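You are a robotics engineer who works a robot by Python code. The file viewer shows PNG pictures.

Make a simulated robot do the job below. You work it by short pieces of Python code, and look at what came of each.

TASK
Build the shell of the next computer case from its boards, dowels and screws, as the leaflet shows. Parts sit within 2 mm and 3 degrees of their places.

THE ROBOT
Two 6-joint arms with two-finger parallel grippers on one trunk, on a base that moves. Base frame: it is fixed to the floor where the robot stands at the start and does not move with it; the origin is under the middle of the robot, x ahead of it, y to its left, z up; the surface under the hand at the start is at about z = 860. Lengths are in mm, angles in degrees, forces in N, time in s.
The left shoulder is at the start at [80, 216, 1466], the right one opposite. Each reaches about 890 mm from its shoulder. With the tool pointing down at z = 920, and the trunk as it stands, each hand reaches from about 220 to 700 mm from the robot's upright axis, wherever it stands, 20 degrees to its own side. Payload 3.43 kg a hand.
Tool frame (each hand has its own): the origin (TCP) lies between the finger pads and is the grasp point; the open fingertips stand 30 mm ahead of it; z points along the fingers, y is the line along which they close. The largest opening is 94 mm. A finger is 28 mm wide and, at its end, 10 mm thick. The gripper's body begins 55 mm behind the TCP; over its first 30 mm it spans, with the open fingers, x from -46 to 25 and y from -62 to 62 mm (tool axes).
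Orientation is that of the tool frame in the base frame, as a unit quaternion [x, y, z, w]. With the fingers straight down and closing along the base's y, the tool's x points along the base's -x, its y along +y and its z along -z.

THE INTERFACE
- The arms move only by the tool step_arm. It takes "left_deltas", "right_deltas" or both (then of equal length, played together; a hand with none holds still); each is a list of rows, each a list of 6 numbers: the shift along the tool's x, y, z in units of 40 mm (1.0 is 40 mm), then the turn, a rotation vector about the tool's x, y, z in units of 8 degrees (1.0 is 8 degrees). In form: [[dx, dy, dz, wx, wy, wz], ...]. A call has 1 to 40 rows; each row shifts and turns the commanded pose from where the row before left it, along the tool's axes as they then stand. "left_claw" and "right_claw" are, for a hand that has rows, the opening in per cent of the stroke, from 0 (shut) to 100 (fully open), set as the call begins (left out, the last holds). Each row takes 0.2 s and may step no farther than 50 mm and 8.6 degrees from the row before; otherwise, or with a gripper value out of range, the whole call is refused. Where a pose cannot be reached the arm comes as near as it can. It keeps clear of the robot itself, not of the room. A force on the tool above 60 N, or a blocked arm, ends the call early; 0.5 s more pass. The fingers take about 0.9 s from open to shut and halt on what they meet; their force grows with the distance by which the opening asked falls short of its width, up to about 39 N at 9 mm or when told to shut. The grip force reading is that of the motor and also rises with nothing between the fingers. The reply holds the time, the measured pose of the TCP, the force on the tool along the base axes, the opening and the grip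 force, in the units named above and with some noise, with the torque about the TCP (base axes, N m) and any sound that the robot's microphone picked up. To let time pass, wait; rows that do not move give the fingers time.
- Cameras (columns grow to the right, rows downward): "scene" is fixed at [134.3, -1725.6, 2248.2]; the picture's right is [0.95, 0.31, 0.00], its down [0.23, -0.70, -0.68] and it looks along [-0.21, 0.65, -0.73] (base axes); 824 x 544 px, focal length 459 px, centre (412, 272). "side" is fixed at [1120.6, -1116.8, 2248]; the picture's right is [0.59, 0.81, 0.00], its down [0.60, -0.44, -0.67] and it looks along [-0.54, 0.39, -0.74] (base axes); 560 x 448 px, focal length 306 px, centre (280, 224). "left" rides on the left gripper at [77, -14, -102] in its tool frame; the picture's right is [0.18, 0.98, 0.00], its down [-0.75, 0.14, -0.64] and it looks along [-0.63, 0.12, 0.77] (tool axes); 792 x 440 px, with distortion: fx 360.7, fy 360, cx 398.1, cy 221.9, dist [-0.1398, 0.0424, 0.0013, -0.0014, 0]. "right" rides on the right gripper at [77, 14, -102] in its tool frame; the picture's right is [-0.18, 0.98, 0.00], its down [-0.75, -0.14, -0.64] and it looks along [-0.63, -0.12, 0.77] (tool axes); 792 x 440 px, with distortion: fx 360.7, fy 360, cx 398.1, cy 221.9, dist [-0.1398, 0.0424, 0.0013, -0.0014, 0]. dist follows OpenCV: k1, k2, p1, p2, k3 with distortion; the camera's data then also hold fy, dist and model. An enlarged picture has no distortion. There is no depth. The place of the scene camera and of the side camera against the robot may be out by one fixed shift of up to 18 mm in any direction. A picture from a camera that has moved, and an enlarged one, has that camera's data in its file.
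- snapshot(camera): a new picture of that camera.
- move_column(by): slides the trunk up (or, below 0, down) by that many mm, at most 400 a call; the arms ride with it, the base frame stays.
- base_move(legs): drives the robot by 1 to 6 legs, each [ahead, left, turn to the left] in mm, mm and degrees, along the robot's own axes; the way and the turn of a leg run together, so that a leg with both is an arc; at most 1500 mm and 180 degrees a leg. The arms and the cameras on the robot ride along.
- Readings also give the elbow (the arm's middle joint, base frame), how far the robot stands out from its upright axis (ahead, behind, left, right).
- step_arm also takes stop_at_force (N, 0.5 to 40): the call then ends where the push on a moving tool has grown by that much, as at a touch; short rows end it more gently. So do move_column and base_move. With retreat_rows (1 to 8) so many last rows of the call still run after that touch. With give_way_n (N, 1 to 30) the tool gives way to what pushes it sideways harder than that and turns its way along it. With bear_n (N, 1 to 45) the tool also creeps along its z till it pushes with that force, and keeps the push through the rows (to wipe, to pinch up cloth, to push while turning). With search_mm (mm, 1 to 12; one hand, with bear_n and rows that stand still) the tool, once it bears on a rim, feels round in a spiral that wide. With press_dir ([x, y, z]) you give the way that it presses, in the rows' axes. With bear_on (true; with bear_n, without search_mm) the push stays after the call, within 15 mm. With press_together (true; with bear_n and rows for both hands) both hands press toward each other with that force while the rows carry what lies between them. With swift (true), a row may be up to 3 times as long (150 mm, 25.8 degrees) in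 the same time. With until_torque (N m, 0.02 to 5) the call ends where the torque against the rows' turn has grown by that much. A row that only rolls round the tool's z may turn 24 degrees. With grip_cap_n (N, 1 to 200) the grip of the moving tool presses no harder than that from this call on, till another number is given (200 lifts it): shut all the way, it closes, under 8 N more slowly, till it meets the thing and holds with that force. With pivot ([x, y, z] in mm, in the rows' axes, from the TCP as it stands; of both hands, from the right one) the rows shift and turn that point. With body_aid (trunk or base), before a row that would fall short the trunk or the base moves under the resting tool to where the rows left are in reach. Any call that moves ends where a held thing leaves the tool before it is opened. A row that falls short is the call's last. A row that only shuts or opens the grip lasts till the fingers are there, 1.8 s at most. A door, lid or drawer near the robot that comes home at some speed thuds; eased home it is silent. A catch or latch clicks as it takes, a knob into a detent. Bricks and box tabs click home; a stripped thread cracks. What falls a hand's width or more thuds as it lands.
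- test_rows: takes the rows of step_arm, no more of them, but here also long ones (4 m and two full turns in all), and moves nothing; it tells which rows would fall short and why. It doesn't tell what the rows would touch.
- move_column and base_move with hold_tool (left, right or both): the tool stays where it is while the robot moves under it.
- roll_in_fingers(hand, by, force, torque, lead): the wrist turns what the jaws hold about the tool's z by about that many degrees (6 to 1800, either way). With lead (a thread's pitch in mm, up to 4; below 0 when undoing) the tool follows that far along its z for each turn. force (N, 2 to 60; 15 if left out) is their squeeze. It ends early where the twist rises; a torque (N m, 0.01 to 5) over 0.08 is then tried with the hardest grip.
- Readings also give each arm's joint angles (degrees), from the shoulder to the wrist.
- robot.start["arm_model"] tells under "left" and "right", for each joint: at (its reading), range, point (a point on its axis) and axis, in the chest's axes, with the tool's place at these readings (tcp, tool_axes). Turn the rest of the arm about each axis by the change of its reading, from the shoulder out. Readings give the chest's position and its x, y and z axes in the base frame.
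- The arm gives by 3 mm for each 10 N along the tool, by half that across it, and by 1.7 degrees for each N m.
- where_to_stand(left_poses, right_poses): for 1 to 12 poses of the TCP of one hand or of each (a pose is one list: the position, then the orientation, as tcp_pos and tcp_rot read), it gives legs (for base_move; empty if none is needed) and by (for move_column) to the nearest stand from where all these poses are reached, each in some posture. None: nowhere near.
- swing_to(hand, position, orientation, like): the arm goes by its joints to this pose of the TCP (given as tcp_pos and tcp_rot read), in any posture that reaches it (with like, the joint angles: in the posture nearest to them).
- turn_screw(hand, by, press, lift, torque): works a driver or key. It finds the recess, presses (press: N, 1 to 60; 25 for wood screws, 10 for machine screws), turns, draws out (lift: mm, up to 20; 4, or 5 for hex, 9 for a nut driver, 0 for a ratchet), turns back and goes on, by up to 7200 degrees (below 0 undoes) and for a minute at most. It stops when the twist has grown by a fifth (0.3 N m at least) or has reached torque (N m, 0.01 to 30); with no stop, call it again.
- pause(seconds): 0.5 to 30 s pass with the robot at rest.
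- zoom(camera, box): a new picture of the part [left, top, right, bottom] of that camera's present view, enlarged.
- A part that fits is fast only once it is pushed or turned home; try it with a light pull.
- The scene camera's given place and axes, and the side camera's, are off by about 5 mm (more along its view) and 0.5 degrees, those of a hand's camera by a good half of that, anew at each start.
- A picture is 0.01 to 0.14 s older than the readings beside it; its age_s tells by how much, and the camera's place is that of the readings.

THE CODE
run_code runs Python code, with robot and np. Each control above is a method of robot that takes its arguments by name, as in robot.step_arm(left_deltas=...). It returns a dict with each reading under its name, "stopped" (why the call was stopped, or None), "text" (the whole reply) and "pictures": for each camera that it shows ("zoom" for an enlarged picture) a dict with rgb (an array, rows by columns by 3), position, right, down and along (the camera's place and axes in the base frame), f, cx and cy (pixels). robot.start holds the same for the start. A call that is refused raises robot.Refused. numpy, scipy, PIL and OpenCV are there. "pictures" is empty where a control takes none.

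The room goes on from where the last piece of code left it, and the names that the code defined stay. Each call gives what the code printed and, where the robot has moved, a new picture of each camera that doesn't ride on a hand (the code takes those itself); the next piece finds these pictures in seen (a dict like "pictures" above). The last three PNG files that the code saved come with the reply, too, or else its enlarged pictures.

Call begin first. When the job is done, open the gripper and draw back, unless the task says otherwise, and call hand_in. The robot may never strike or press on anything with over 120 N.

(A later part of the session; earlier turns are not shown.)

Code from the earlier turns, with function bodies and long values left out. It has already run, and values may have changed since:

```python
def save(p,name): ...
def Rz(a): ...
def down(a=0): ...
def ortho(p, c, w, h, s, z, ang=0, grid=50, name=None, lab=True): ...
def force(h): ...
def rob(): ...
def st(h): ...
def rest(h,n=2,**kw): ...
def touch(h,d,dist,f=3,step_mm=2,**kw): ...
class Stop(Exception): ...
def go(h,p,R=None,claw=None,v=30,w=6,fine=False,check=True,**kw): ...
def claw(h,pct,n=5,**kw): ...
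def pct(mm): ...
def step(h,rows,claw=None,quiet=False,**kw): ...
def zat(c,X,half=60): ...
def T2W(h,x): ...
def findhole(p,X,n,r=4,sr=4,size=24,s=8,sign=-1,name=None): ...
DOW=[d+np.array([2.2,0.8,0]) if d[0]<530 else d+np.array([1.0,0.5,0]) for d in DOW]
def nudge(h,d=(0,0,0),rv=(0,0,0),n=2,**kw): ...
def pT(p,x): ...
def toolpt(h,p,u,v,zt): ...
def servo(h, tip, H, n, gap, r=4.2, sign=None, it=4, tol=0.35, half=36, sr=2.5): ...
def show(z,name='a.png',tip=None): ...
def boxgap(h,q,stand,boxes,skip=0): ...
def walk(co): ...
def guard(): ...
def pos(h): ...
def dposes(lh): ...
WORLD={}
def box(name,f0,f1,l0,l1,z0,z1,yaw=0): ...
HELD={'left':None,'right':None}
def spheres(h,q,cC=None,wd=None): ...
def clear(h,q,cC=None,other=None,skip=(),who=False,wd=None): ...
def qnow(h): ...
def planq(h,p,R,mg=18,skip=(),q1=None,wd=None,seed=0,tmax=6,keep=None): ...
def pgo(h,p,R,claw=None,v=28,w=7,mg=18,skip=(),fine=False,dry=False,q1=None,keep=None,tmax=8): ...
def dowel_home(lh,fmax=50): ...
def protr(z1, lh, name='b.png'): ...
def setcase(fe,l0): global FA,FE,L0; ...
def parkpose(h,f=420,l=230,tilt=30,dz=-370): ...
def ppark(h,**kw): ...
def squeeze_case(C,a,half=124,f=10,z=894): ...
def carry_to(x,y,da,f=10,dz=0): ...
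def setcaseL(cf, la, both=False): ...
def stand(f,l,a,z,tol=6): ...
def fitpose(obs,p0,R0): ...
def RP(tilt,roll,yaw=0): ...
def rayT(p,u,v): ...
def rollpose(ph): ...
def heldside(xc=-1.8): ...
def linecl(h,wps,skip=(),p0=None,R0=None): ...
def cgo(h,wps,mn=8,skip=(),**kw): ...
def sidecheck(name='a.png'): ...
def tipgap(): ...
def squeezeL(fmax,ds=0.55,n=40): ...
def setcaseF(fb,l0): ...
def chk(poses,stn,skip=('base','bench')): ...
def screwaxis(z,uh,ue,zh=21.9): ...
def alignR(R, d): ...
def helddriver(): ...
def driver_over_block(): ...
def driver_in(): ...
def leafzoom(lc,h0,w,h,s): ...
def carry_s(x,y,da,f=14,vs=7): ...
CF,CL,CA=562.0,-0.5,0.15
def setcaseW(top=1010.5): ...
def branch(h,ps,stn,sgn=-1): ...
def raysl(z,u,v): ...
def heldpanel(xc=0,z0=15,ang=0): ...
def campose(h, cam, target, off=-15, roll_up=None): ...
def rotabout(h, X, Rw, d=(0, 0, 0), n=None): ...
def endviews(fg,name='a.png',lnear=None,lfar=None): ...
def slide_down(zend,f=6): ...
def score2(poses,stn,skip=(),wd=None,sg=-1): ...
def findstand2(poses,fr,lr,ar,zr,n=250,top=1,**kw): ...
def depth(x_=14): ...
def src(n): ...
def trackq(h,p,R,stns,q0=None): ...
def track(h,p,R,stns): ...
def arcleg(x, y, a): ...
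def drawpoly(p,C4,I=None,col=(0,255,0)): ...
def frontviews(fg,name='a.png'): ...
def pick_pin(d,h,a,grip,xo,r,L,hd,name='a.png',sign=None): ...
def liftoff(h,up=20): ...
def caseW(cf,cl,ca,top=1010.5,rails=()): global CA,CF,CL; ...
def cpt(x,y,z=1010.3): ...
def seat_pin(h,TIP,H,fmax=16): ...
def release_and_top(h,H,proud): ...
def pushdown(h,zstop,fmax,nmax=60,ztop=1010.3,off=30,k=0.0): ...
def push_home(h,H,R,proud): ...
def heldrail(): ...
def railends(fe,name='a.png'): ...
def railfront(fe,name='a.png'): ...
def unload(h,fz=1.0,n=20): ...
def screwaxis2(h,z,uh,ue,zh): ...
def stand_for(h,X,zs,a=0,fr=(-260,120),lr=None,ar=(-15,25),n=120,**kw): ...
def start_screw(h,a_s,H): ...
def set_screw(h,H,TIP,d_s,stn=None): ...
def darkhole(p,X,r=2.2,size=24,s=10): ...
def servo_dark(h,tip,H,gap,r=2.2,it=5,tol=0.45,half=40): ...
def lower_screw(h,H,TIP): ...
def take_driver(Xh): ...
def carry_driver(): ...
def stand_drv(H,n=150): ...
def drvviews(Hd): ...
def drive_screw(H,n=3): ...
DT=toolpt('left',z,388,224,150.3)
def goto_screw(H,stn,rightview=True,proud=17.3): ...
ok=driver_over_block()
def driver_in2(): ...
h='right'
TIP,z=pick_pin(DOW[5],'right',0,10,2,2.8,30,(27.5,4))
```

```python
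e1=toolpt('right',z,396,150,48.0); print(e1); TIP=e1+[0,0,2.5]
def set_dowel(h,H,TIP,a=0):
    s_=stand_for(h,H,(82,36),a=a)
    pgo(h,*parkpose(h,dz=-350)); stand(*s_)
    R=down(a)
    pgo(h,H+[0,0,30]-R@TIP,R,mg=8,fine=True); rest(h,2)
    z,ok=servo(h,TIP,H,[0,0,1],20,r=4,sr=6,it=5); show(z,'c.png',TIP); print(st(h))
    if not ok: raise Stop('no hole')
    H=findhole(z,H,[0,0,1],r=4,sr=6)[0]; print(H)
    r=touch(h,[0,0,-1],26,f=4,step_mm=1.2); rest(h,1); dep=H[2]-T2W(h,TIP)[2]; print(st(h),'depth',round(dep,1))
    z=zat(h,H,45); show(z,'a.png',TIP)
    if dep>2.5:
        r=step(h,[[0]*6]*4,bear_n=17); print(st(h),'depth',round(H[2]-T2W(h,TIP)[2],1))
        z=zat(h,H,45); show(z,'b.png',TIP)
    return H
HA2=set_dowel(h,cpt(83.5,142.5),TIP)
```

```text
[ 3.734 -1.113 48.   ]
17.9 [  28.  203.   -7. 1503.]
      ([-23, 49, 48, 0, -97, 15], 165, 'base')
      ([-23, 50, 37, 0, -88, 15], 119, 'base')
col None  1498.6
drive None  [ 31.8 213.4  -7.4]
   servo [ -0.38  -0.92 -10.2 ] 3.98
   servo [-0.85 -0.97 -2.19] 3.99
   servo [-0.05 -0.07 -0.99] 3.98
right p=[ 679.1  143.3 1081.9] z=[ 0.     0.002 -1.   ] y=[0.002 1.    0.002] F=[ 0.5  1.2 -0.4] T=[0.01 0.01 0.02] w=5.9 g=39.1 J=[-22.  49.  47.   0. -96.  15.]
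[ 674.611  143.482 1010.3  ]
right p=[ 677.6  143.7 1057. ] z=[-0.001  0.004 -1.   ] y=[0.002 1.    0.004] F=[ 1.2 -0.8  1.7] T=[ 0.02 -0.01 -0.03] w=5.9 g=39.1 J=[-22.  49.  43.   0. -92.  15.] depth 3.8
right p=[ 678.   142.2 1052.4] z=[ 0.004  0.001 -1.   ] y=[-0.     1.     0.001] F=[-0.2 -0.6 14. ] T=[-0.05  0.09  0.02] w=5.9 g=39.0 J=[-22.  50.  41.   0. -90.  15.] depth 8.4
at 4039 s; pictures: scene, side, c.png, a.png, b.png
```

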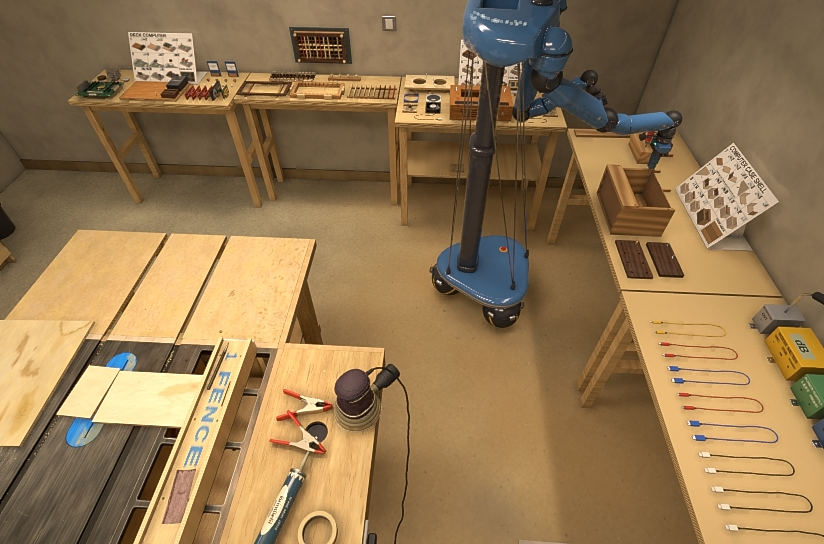

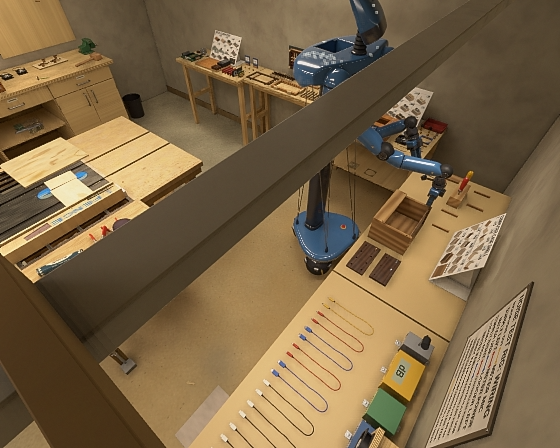

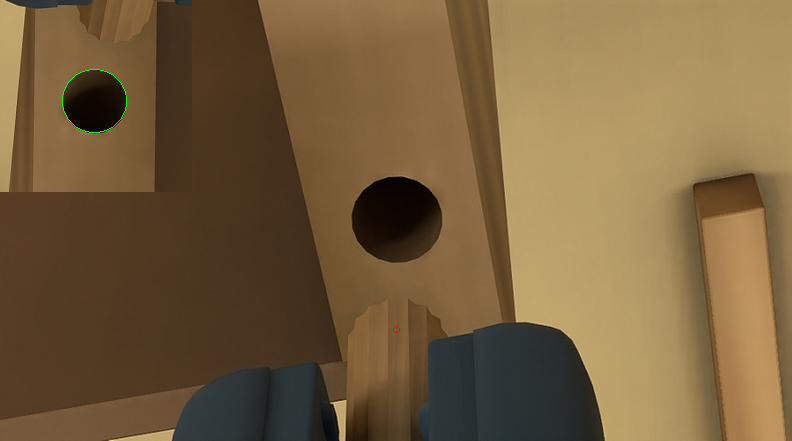

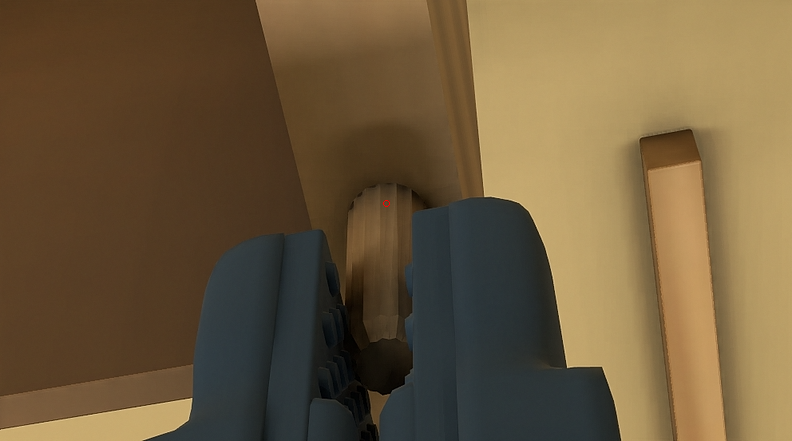

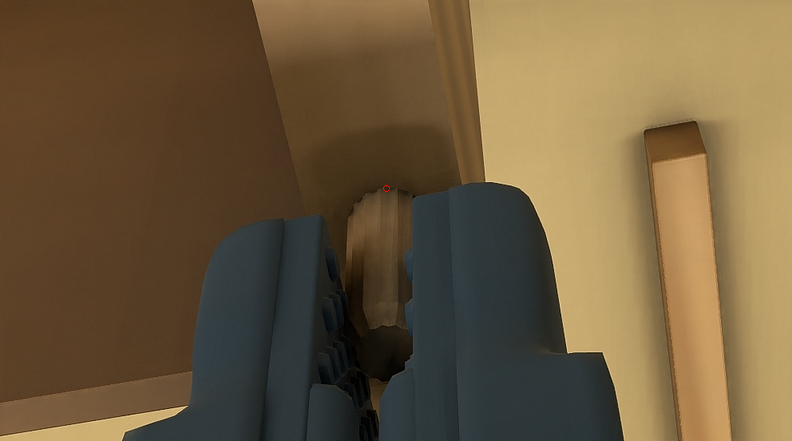

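```python
def top_centre(h,H,proud):
    F=force(h); nudge(h,[0,0,0.3*max(0,F[2]-2)],n=1)
    claw(h,pct(14),3); claw(h,pct(30),3); HELD[h]=None
    nudge(h,[0,0,H[2]+proud+30+5-pos(h)[2]],n=2)
    for i in range(4):
        z=zat(h,H+[0,0,12],45); X,rr,I=findhole(z,H+[0,0,proud],[0,0,1],r=2.8,sr=2.5,sign=None); z['I']=I
        e=X-pT(z,[0.5,-1.1,35]); print('  top',X.round(1),round(rr,2),e.round(2))
        if abs(rr-2.8)>0.3: show(z,'a.png'); raise Stop('top not found')
        if np.hypot(e[0],e[1])<0.5: break
        nudge(h,[0.85*e[0],0.85*e[1],0],n=3)
    show(z,'a.png'); claw(h,0,5)
    r=touch(h,[0,0,-1],10,f=4,step_mm=0.8); rest(h,2); print(st(h))
    z=zat(h,H+[0,0,12],45); show(z,'b.png')
top_centre(h,HA2,22)
```

```text
top [ 675.   143.4 1032.3] 2.8 [-1.85  1.76  4.06]
  top [ 674.5  142.1 1032.3] 2.77 [-1.3  -0.47  4.6 ]
  top [ 676.3  141.6 1032.3] 2.81 [ 1.01 -0.53  3.31]
  top [ 675.7  142.3 1032.3] 2.76 [-0.78 -0.5   4.35]
  >> stopped in row 5 (right hand): touch
right p=[ 674.3  142.7 1062.9] z=[ 0.  0. -1.] y=[0.002 1.    0.   ] F=[0.1 0.3 3. ] T=[ 0.03  0.02 -0.02] w=0.0 g=28.2 J=[-22.  48.  45.   0. -94.  15.]
at 4051 s; pictures: scene, side, a.png, b.png
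```

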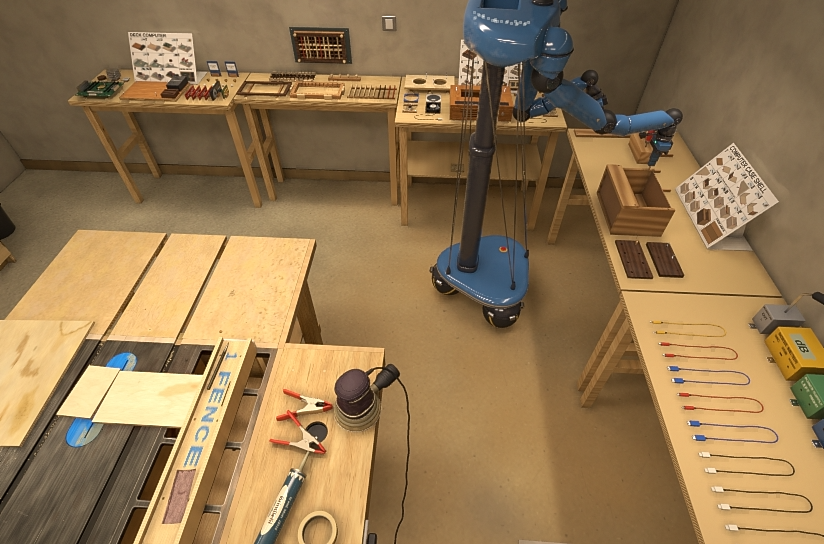

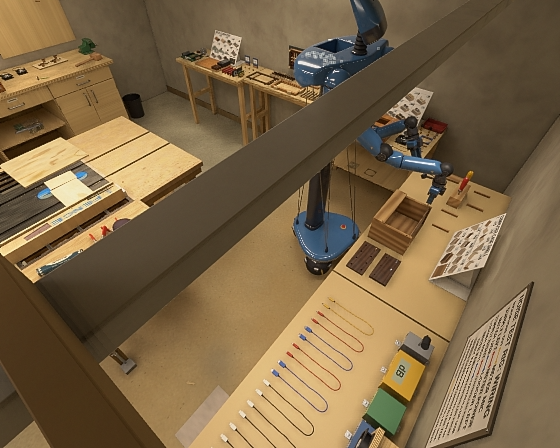

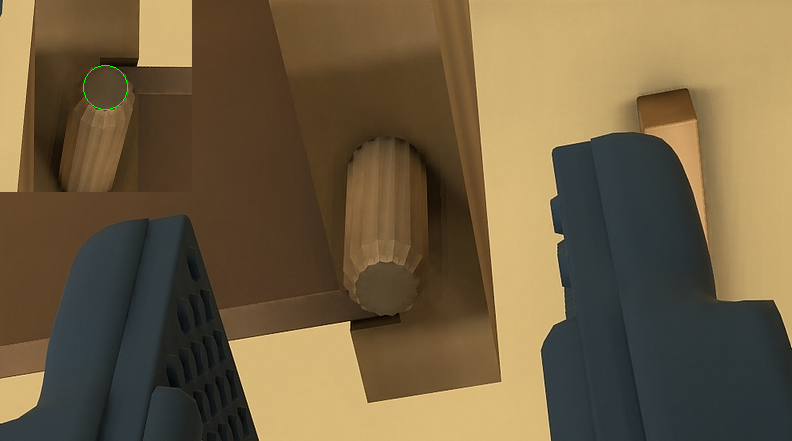

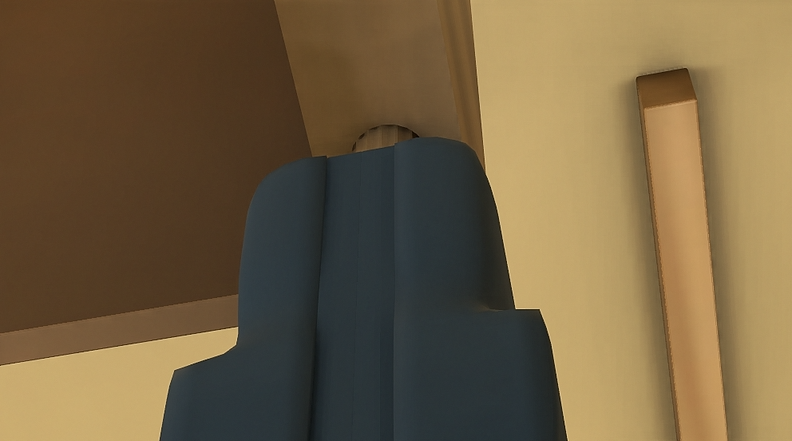

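```python
r=pushdown(h,1010.3+30+9.3,44,nmax=75)
```

```text
22.6:4 22.5:7 22.5:8 22.5:9 22.5:12 22.4:13 21.8:14 21.2:15 21.1:16 19.9:17 19.5:17 20.7:19 18.8:19 18.6:21 18.2:23 17.9:24 17.7:26 14.7:27 14.6:29 15.9:29 15.9:30 15.9:29 15.5:31 15.5:31 15.4:32 14.3:31 14.3:32 14.3:33 14.1:32 13.0:34 12.7:36 12.7:35 12.7:33 12.4:36 12.3:38 11.9:38 11.9:38 10.6:38 10.6:39 10.6:39 10.6:40 10.6:41 10.6:39 10.6:40 10.6:40 10.3:40 10.3:41 9.3:41
right p=[ 675.2  142.7 1049.6] z=[ 0.023  0.007 -1.   ] y=[0.004 1.    0.007] F=[-4.3  0.9 40.9] T=[-0.01  0.08 -0.01] w=0.0 g=28.2 J=[-22.  49.  42.   0. -89.  15.]
at 4076 s; pictures: scene, side
```

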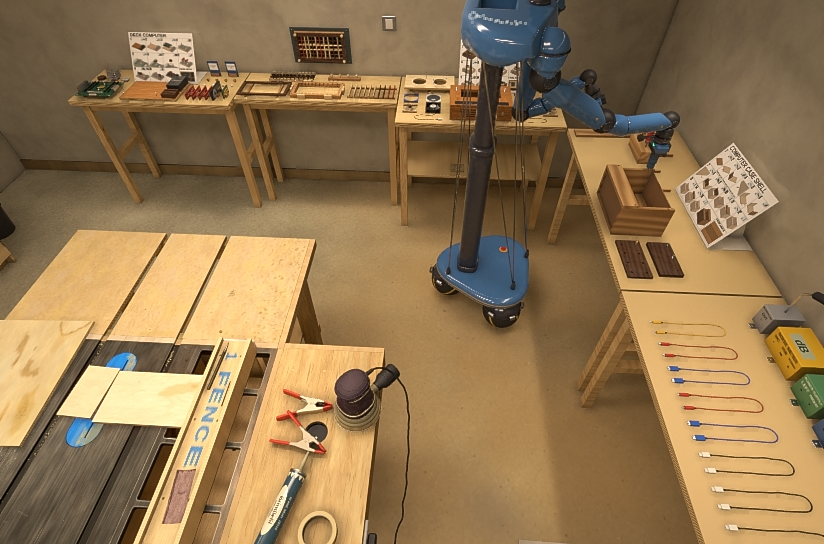

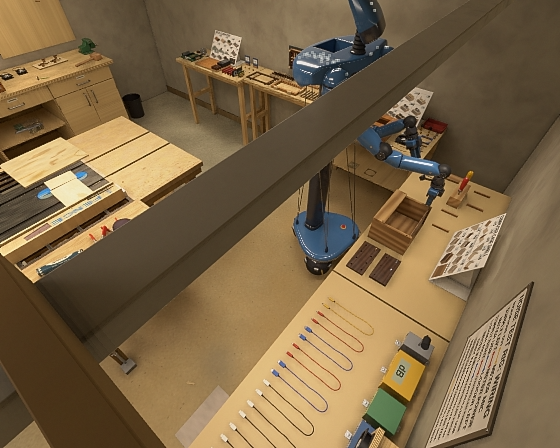

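```python
r=pushdown(h,1010.3+30+7.6,47,nmax=14)
if not r['stopped']: liftoff(h)
else: nudge(h,[0,0,20])
go(h,HA2+[8,0,80],down(0),claw=pct(50),v=10); rest(h,2)
z=zat(h,HA2+[0,0,0],55); ortho(z,HA2+[0,0,0],50,80,10,1010.3,name='c.png',grid=5); print(st(h))
```

```text
9.1:43 8.9:42 8.9:43 8.7:44 8.7:44 8.7:45 8.2:45 8.2:46 8.2:46 7.3:47
right p=[ 673.9  143.8 1047.6] z=[ 0.023  0.007 -1.   ] y=[0.004 1.    0.007] F=[-4.  -0.6 47.4] T=[-0.08  0.15 -0.04] w=0.0 g=28.7 J=[-22.  49.  40.   0. -88.  15.]
right p=[ 684.5  143.6 1088.2] z=[ 0.003 -0.005 -1.   ] y=[ 0.002  1.    -0.004] F=[-0.4 -0.3 -0.3] T=[0.03 0.03 0.  ] w=49.7 g=0.0 J=[-22.  50.  46.  -0. -96.  15.]
at 4087 s; pictures: scene, side, c.png
```

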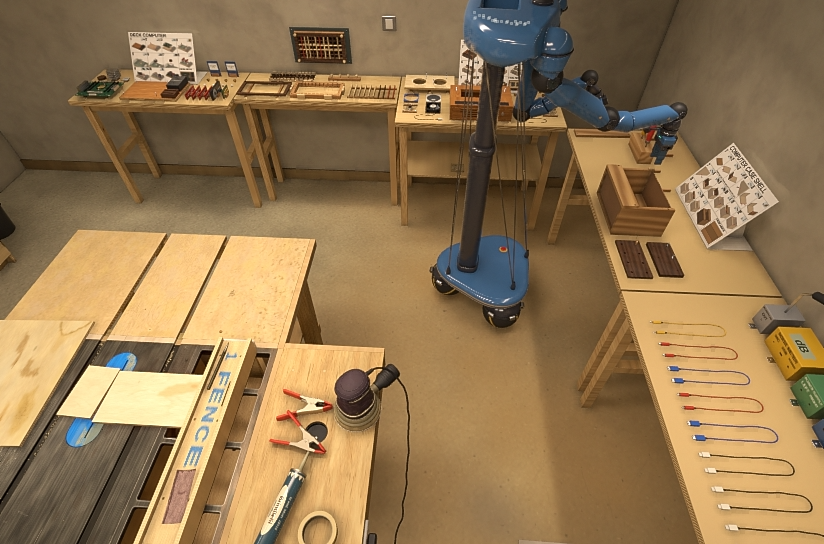

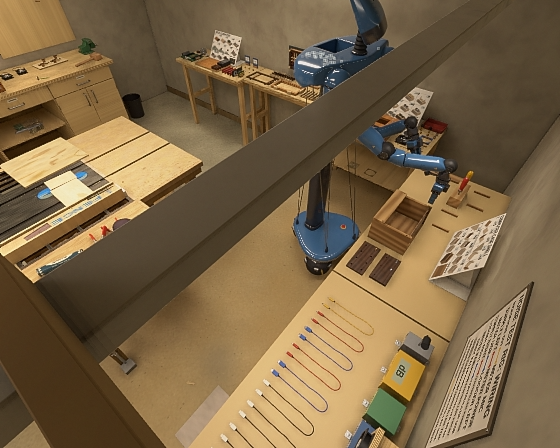

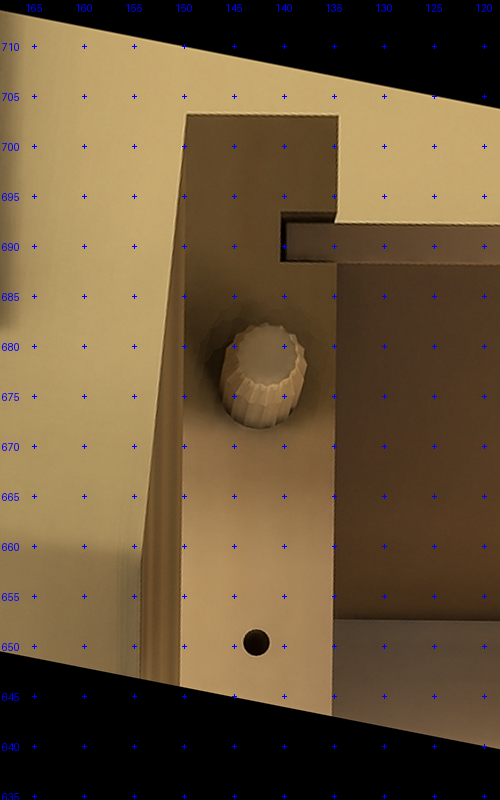

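```python
c_=np.array([675.6,142.5,0])-Rz(-0.7)@np.array([83.5,142.5,0]); caseW(c_[0],c_[1],-0.7,top=1019,rails=(-1,)); print(CF,CL)
ppark('right',claw=pct(36))
stand(20,-60,7,1465)
print(score2([('right',DOW[4]+[0,2,20],down(90)),('right',DOW[4]+[0,2,90],down(90))],[*rob(),1465],skip=('trays','bench'),wd=36))
TIP,z=pick_pin(DOW[4],'right',90,10,2,2.8,30,(27.5,4)); print(TIP)
```

```text
590.3653090143296 1.030754393128717
drive None  [ 16.3 -67.3   6.5]
col None  1466.5
(7.927966288324029, [(np.float64(13.36863857493201), array([ -0.905,  15.156,  79.646,  -0.006, -94.814, -82.602]), (np.float64(16.710798218665012), 'sideB')), (7.927966288324029, array([  -0.905,   16.021,   91.04 ,   -0.006, -107.072,  -82.602]), (np.float64(27.59731890283323), 'railF'))])
  clearance [(17, 'sideB', 14)]
pin seen [ 564.3 -216.1  890.3] 2.82
right p=[ 565.2 -216.8  911.5] z=[-0.001  0.002 -1.   ] y=[-1.    -0.007  0.001] F=[-0.  -0.4 -0.4] T=[ 0.01 -0.   -0.01] w=6.4 g=39.1 J=[ -1.  15.  80.   0. -95. -83.] [-0.61  0.86 21.2 ]
[-0.61   0.    51.202]
at 4112 s; pictures: scene, side, a.png
```

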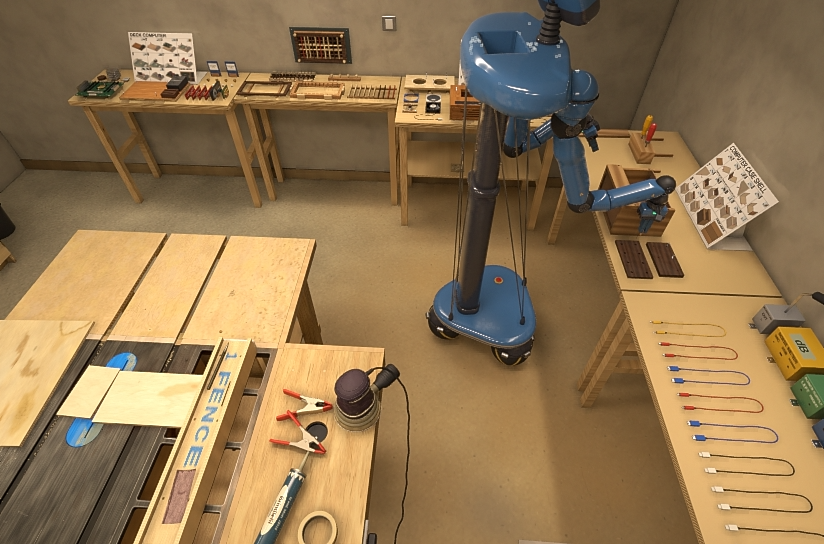

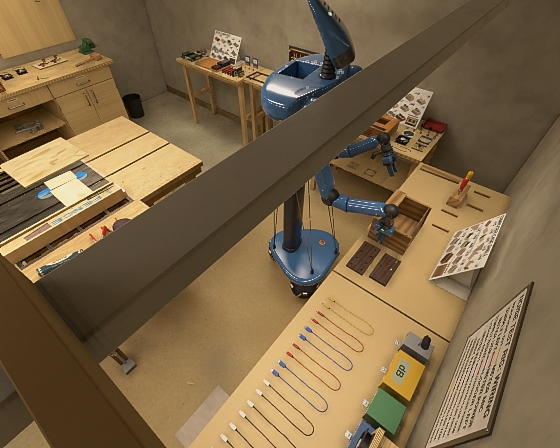

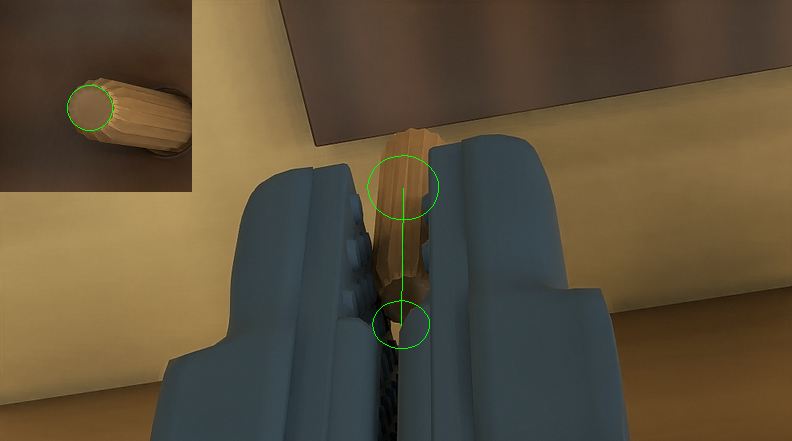

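```python
e1=toolpt('right',z,413,160,48.2); print(e1,toolpt('right',z,405,300,20.7)); TIP=e1+[0,0,2.5]
go(h,pos(h)+[0,-50,40],v=12)
HB2=set_dowel(h,cpt(83.5,-142.5),TIP)
```

```text
[ 2.311 -0.512 48.2  ] [ 1.847 -1.273 20.7  ]
17.9 [  12. -110.   -2. 1503.]
      ([-20, 49, 48, 0, -97, 18], 149, 'trays')
      ([-20, 50, 38, 0, -88, 18], 105, 'trays')
  right joint 16 rows, tcp box [ 460. -262. 1015.] [ 564. -249. 1117.]
col None  1499.7
drive None  [  11.2 -108.1   -2. ]
   servo [ -1.37   0.03 -11.08] 3.98
   servo [ 1.02  1.15 -4.22] 3.99
   servo [6.37 4.57 0.07] 4.0
   servo [-5.34 -3.51 -0.02] 3.97
   servo [-1.95 -1.26  0.9 ] 3.96
right p=[ 674.5 -141.4 1080.1] z=[-0.003 -0.004 -1.   ] y=[-0.004  1.    -0.004] F=[-0.1  0.3 -0.3] T=[-0.01 -0.01  0.04] w=6.4 g=39.7 J=[-20.  49.  46.  -0. -96.  17.]
[ 671.509 -141.714 1010.3  ]
  >> stopped in row 22 (right hand): touch
right p=[ 673.  -142.5 1056.8] z=[ 0.  0. -1.] y=[-0.006  1.     0.   ] F=[ 0.9  3.8 -1.4] T=[ 0.11 -0.03 -0.01] w=6.4 g=39.1 J=[-20.  49.  43.   0. -92.  17.] depth 4.2
right p=[ 672.4 -142.5 1052.5] z=[ 0.  0. -1.] y=[-0.006  1.     0.   ] F=[-2.4  1.8 13.2] T=[0.08 0.11 0.02] w=6.4 g=38.4 J=[-20.  50.  40.   0. -90.  17.] depth 8.5
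at 4137 s; pictures: scene, side, c.png, a.png, b.png
```

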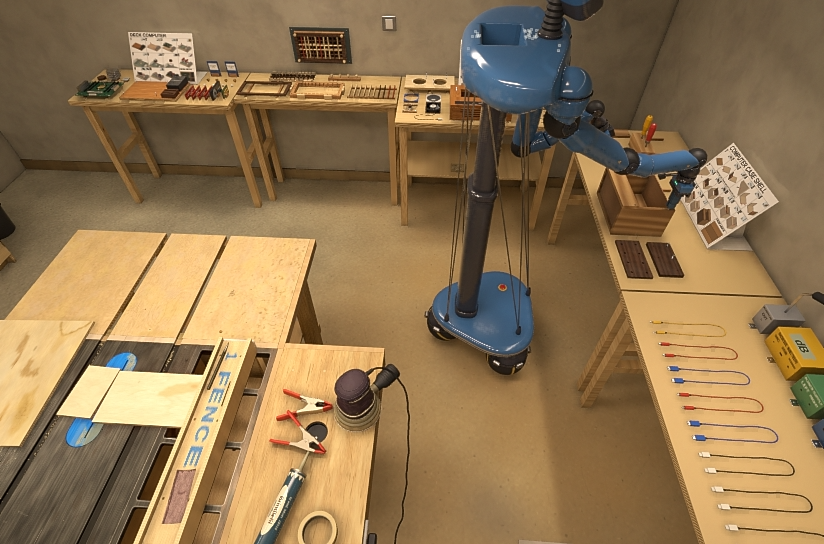

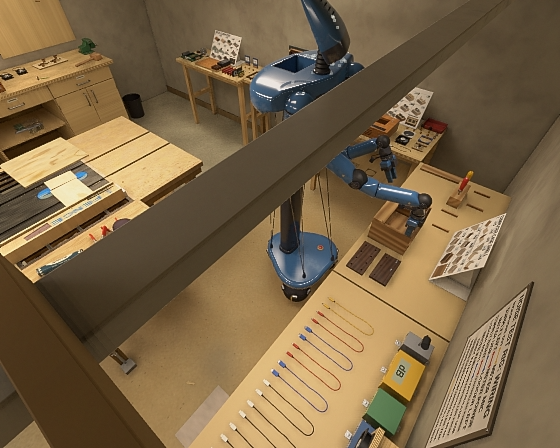

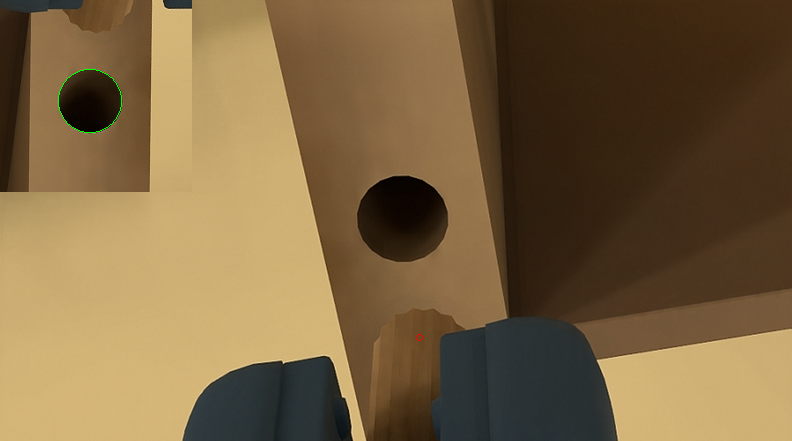

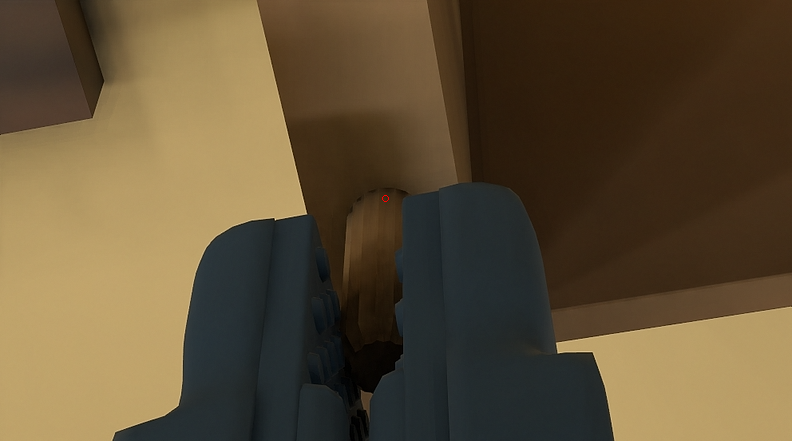

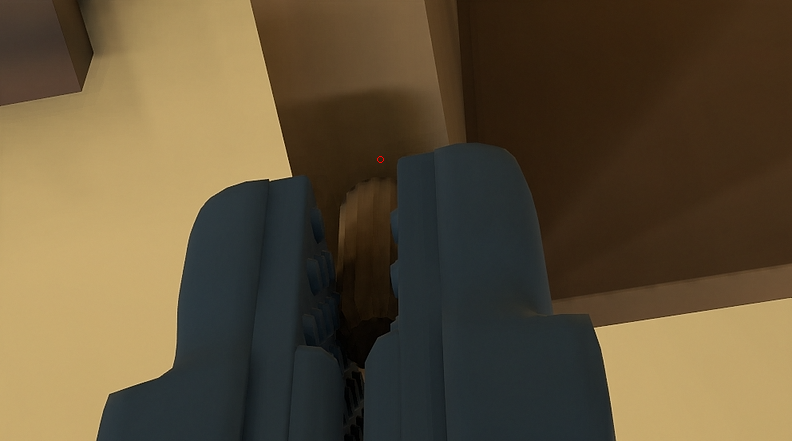

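```python
def top_centre(h,H,proud):
    F=force(h); nudge(h,[0,0,0.3*max(0,F[2]-2)],n=1)
    claw(h,pct(14),3); claw(h,pct(30),3); HELD[h]=None
    nudge(h,[0,0,H[2]+proud+30+9-pos(h)[2]],n=2)
    for i in range(4):
        z=zat(h,H+[0,0,12],45); X,rr,I=findhole(z,H+[0,0,proud],[0,0,1],r=2.8,sr=2.5,sign=None); z['I']=I
        e=X-pT(z,[0.5,-1.1,30]); print('  top',X.round(1),round(rr,2),e.round(2))
        if abs(rr-2.8)>0.3: show(z,'a.png'); raise Stop('top not found')
        if np.hypot(e[0],e[1])<0.6: break
        nudge(h,[0.8*e[0],0.8*e[1],0],n=3)
    show(z,'a.png'); claw(h,0,5)
    r=touch(h,[0,0,-1],14,f=4,step_mm=0.8); rest(h,2); print(st(h))
    z=zat(h,H+[0,0,12],45); show(z,'b.png')
top_centre(h,HB2,22)
```

```text
top [ 673.2 -144.  1032.3] 2.96 [ 2.32 -0.07 -5.93]
  top [ 672.1 -142.9 1032.3] 2.7 [-1.91  1.84 -3.04]
  top [ 671.6 -143.2 1032.3] 2.71 [-0.57  0.71 -3.57]
  top [ 670.  -144.4 1032.3] 3.0 [-2.03 -1.67 -2.46]
  >> stopped in row 9 (right hand): touch
right p=[ 670.6 -141.1 1062.2] z=[-0.002  0.    -1.   ] y=[-0.006  1.     0.   ] F=[-0.5  0.2  1.2] T=[0.03 0.01 0.  ] w=0.0 g=28.5 J=[-20.  49.  44.   0. -93.  17.]
at 4150 s; pictures: scene, side, a.png, b.png
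```

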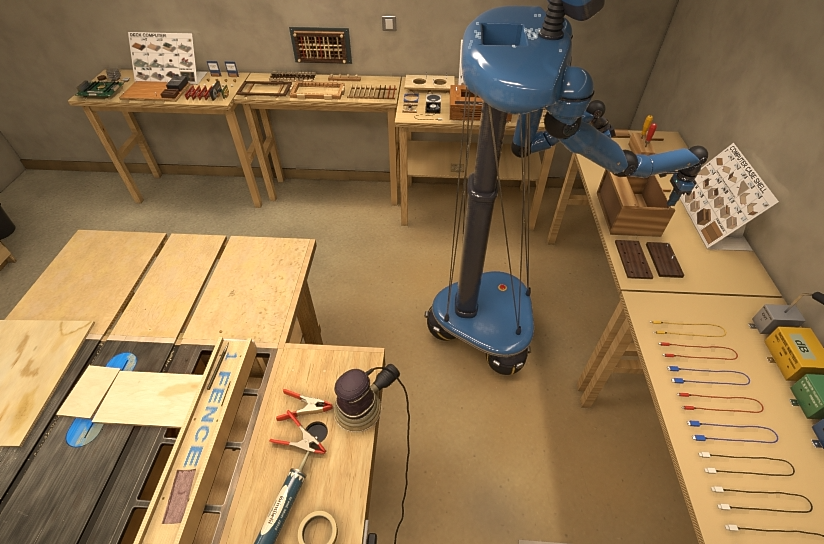

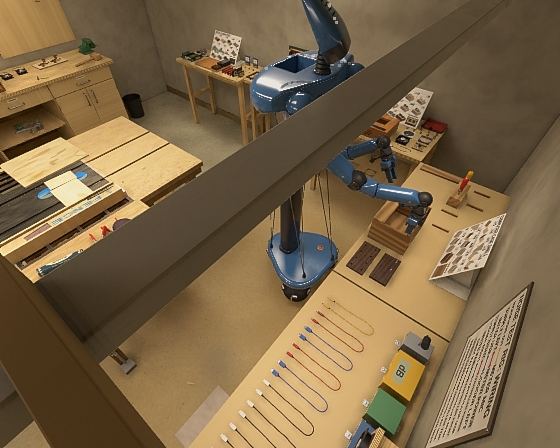

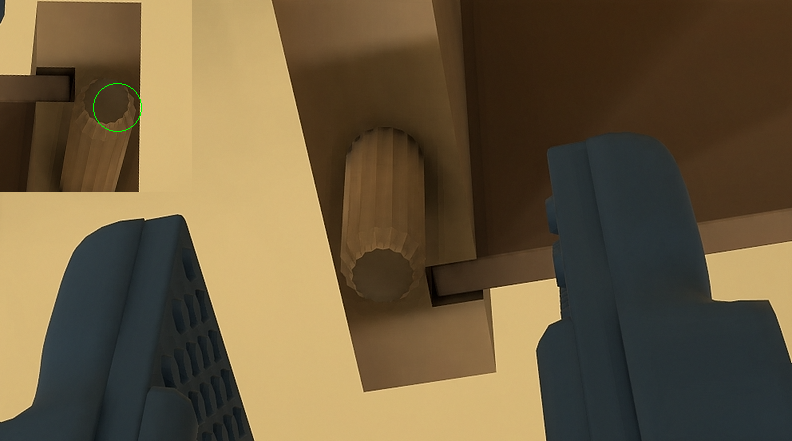

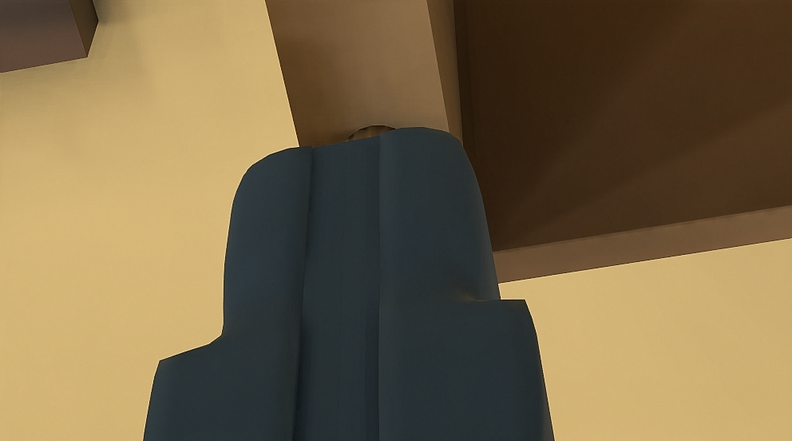

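```python
r=pushdown(h,1010.3+30+9.3,44,nmax=75)
```

```text
21.9:1 21.9:3 21.8:7 21.8:9 21.8:10 21.7:12 21.9:14 20.8:14 20.5:16 19.1:18 18.7:20 18.6:20 18.2:20 18.0:22 17.5:21 17.3:25 17.2:26 16.2:26 15.7:28 15.7:29 14.5:28 14.5:27 14.4:28 14.3:30 14.3:30 13.6:31 13.0:29 12.3:33 12.3:30 12.1:33 12.0:34 12.4:35 12.2:37 10.0:33 10.0:34 9.9:34 9.2:34
right p=[ 673.9 -138.9 1049.5] z=[ 0.011  0.005 -1.   ] y=[-0.006  1.     0.005] F=[ 1.6  0.8 34.2] T=[-0.04  0.17 -0.02] w=0.0 g=28.4 J=[-20.  51.  37.   0. -88.  17.]
at 4169 s; pictures: scene, side
```

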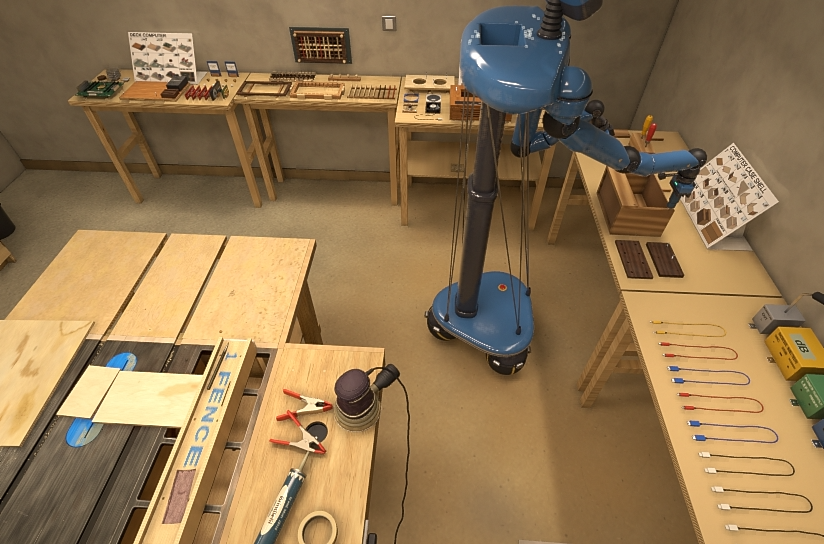

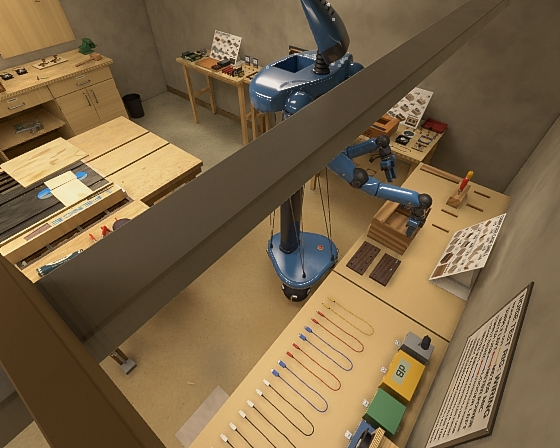

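```python
liftoff(h,up=8); print(st(h))
go(h,HB2+[6,0,62],down(0),claw=pct(40),v=8); rest(h,2)
z=zat(h,HB2+[0,0,4],45); ortho(z,HB2+[0,0,0],50,70,10,1010.3,name='c.png',grid=5); save(z,'a.png')
```

```text
>> stops so far: 6, the hardest at 97 N | stopped in row 2 (right hand): the force on the tool passed its limit at 77 N (the readings are from after the stop); the commanded pose is now the measured one
right p=[ 677.6 -140.4 1057.9] z=[ 0.004  0.001 -1.   ] y=[-0.004  1.     0.001] F=[ 0.8 -0.  -0.1] T=[-0.01  0.   -0.02] w=0.0 g=0.1 J=[-20.  50.  40.   0. -90.  17.]
at 4173 s; hardest force stop 77 N; pictures: scene, side, c.png, a.png
```

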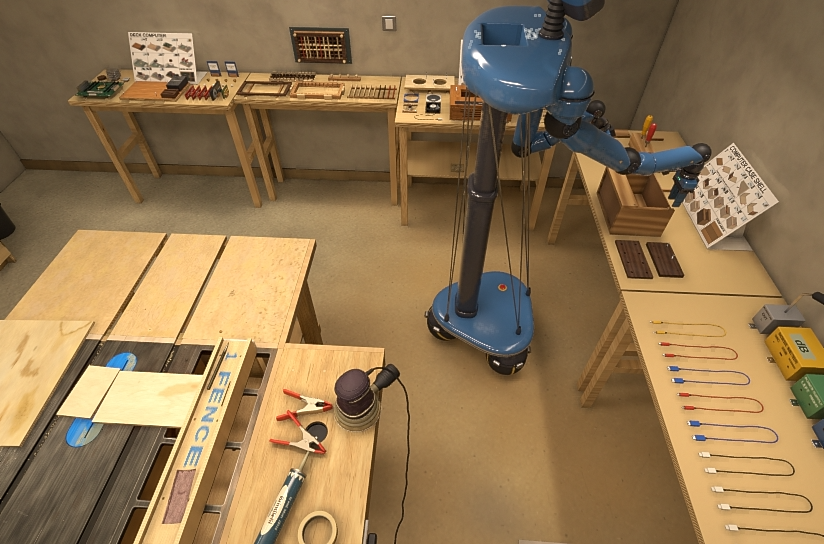

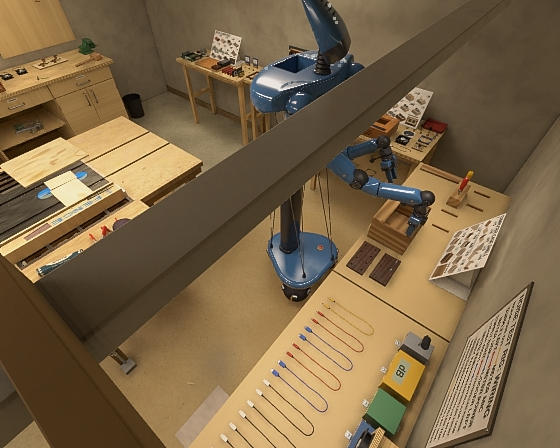

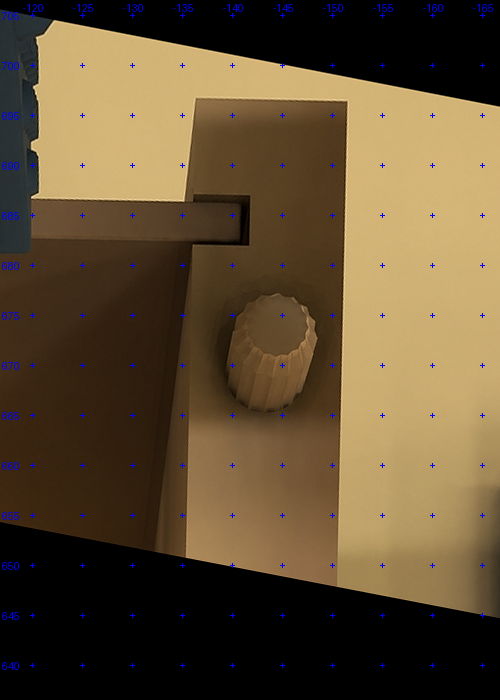

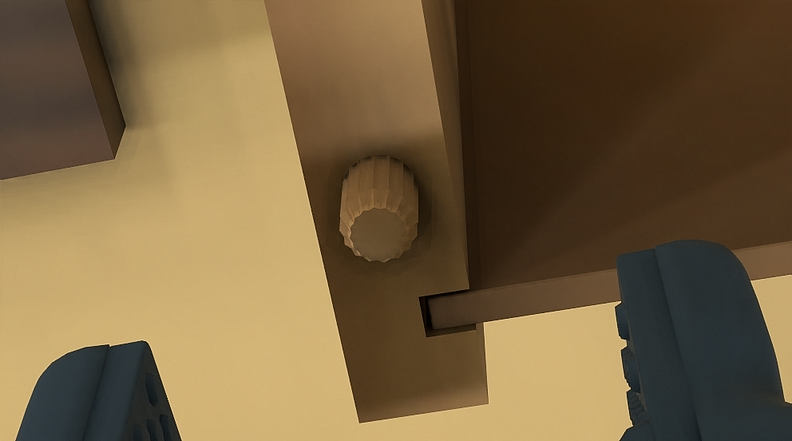

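```python
HB2=np.array([669.6,-143.4,1010.3]); claw(h,pct(30),2)
go(h,HB2+[1,0,30+9.7+7],down(0),v=5); rest(h,2)
for i in range(4):
    z=zat(h,HB2+[0,0,6],40); X,rr,I=findhole(z,HB2+[0,0,9.8],[0,0,1],r=2.8,sr=2.0,sign=None); z['I']=I
    e=X-pT(z,[1.0,-0.2,30]); print('  top',X.round(1),round(rr,2),e.round(2))
    if np.hypot(e[0]*0.5,e[1])<0.45 or abs(rr-2.8)>0.15: break
    nudge(h,[0.8*e[0],0.8*e[1],0],n=3)
show(z,'a.png',[1.0,-0.2,37]); print(st(h))
```

```text
top [ 669.1 -143.2 1020.1] 2.91 [-1.16  1.49 -4.97]
  top [ 669.6 -143.1 1020.1] 2.84 [ 0.19 -0.31 -5.2 ]
right p=[ 670.8 -143.3 1054.7] z=[ 0.002  0.002 -1.   ] y=[0.004 1.    0.002] F=[-0.   0.3  0. ] T=[-0.02  0.03  0.  ] w=29.6 g=0.1 J=[-20.  48.  44.   0. -92.  18.]
at 4176 s; pictures: scene, side, a.png
```

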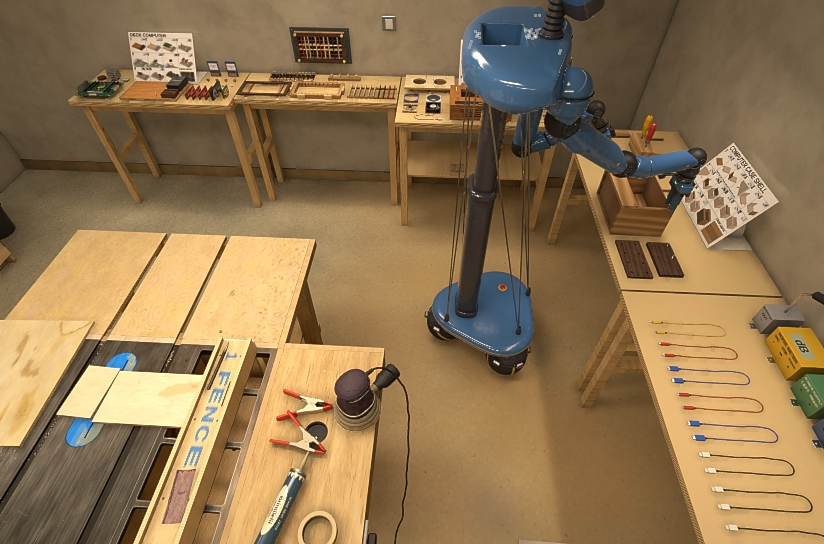

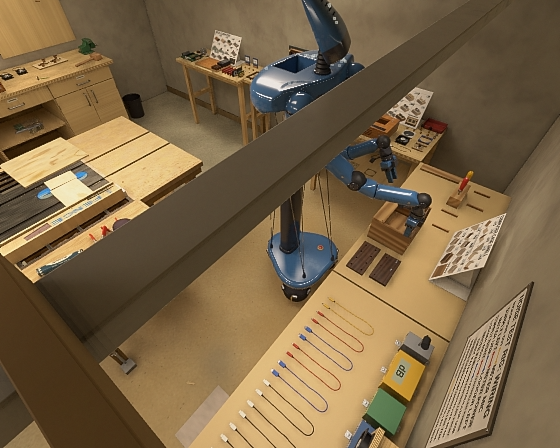

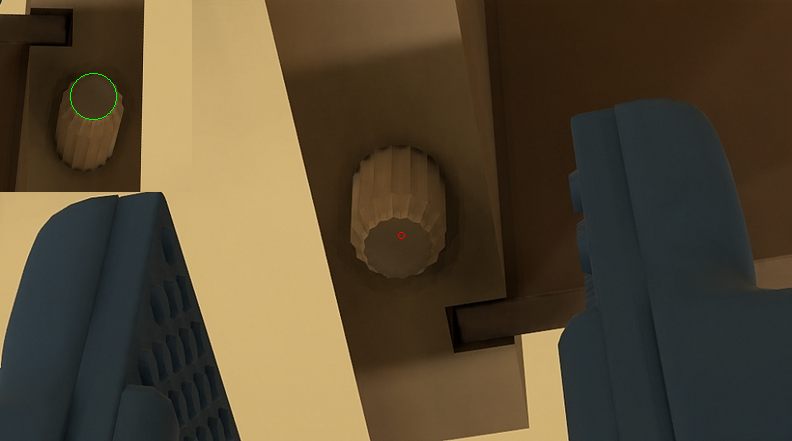

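```python
claw(h,0,5)
r=touch(h,[0,0,-1],9,f=4,step_mm=0.8); rest(h,2); print(st(h)); p0=pos(h).copy(); out=[]; tot=0
for i in range(34):
    f=force(h)[2]; ds=3.0 if f<24 else (1.5 if f<37 else 0.7)
    r=step(h,[[0,0,ds/40,0,0,0]]+[[0]*6]); tot+=ds; d=pos(h)-p0
    out.append(f"{pos(h)[2]-1040.3:.1f}:{force(h)[2]:.0f}({d[0]:.1f},{d[1]:.1f})")
    if r['stopped'] or force(h)[2]>46.5 or d[2]<-1.9 or abs(d[1])>2.2 or abs(d[0])>3: break
print(' '.join(out)); print(st(h))
if not r['stopped']: r=step(h,[[0,0,-5/40,0,0,0]]*int(np.ceil(tot/5)+2)+[[0]*6])
else: nudge(h,[0,0,10])
print(st(h))
go(h,HB2+[6,0,62],down(0),claw=pct(40),v=8); rest(h,2)
z=zat(h,HB2+[0,0,4],45); ortho(z,HB2+[0,0,0],50,70,10,1010.3,name='c.png',grid=5); print(z['position'])
```

```text
>> stopped in row 12 (right hand): touch
right p=[ 667.7 -142.9 1049.8] z=[ 0.002  0.002 -1.   ] y=[0.006 1.    0.002] F=[0.7 0.7 1.6] T=[ 0.    0.04 -0.01] w=0.2 g=30.2 J=[-20.  48.  44.   0. -91.  18.]
10.4:5(0.3,1.7) 10.7:8(0.3,0.6) 10.6:14(0.2,0.1) 10.5:18(0.2,0.1) 10.3:27(3.4,1.4)
right p=[ 671.1 -141.5 1050.6] z=[ 0.008  0.003 -1.   ] y=[0.004 1.    0.003] F=[-2.8  0.7 26.6] T=[-0.01  0.17 -0.02] w=0.2 g=30.2 J=[-20.  49.  41.   0. -89.  18.]
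right p=[ 668.6 -142.  1059.1] z=[ 0.002  0.002 -1.   ] y=[0.004 1.    0.002] F=[ 1.2 -0.2 -0.1] T=[-0.03  0.01  0.01] w=0.2 g=29.7 J=[-20.  48.  45.   0. -93.  18.]
[ 596.185 -126.964 1179.202]
at 4187 s; pictures: scene, side, c.png
```

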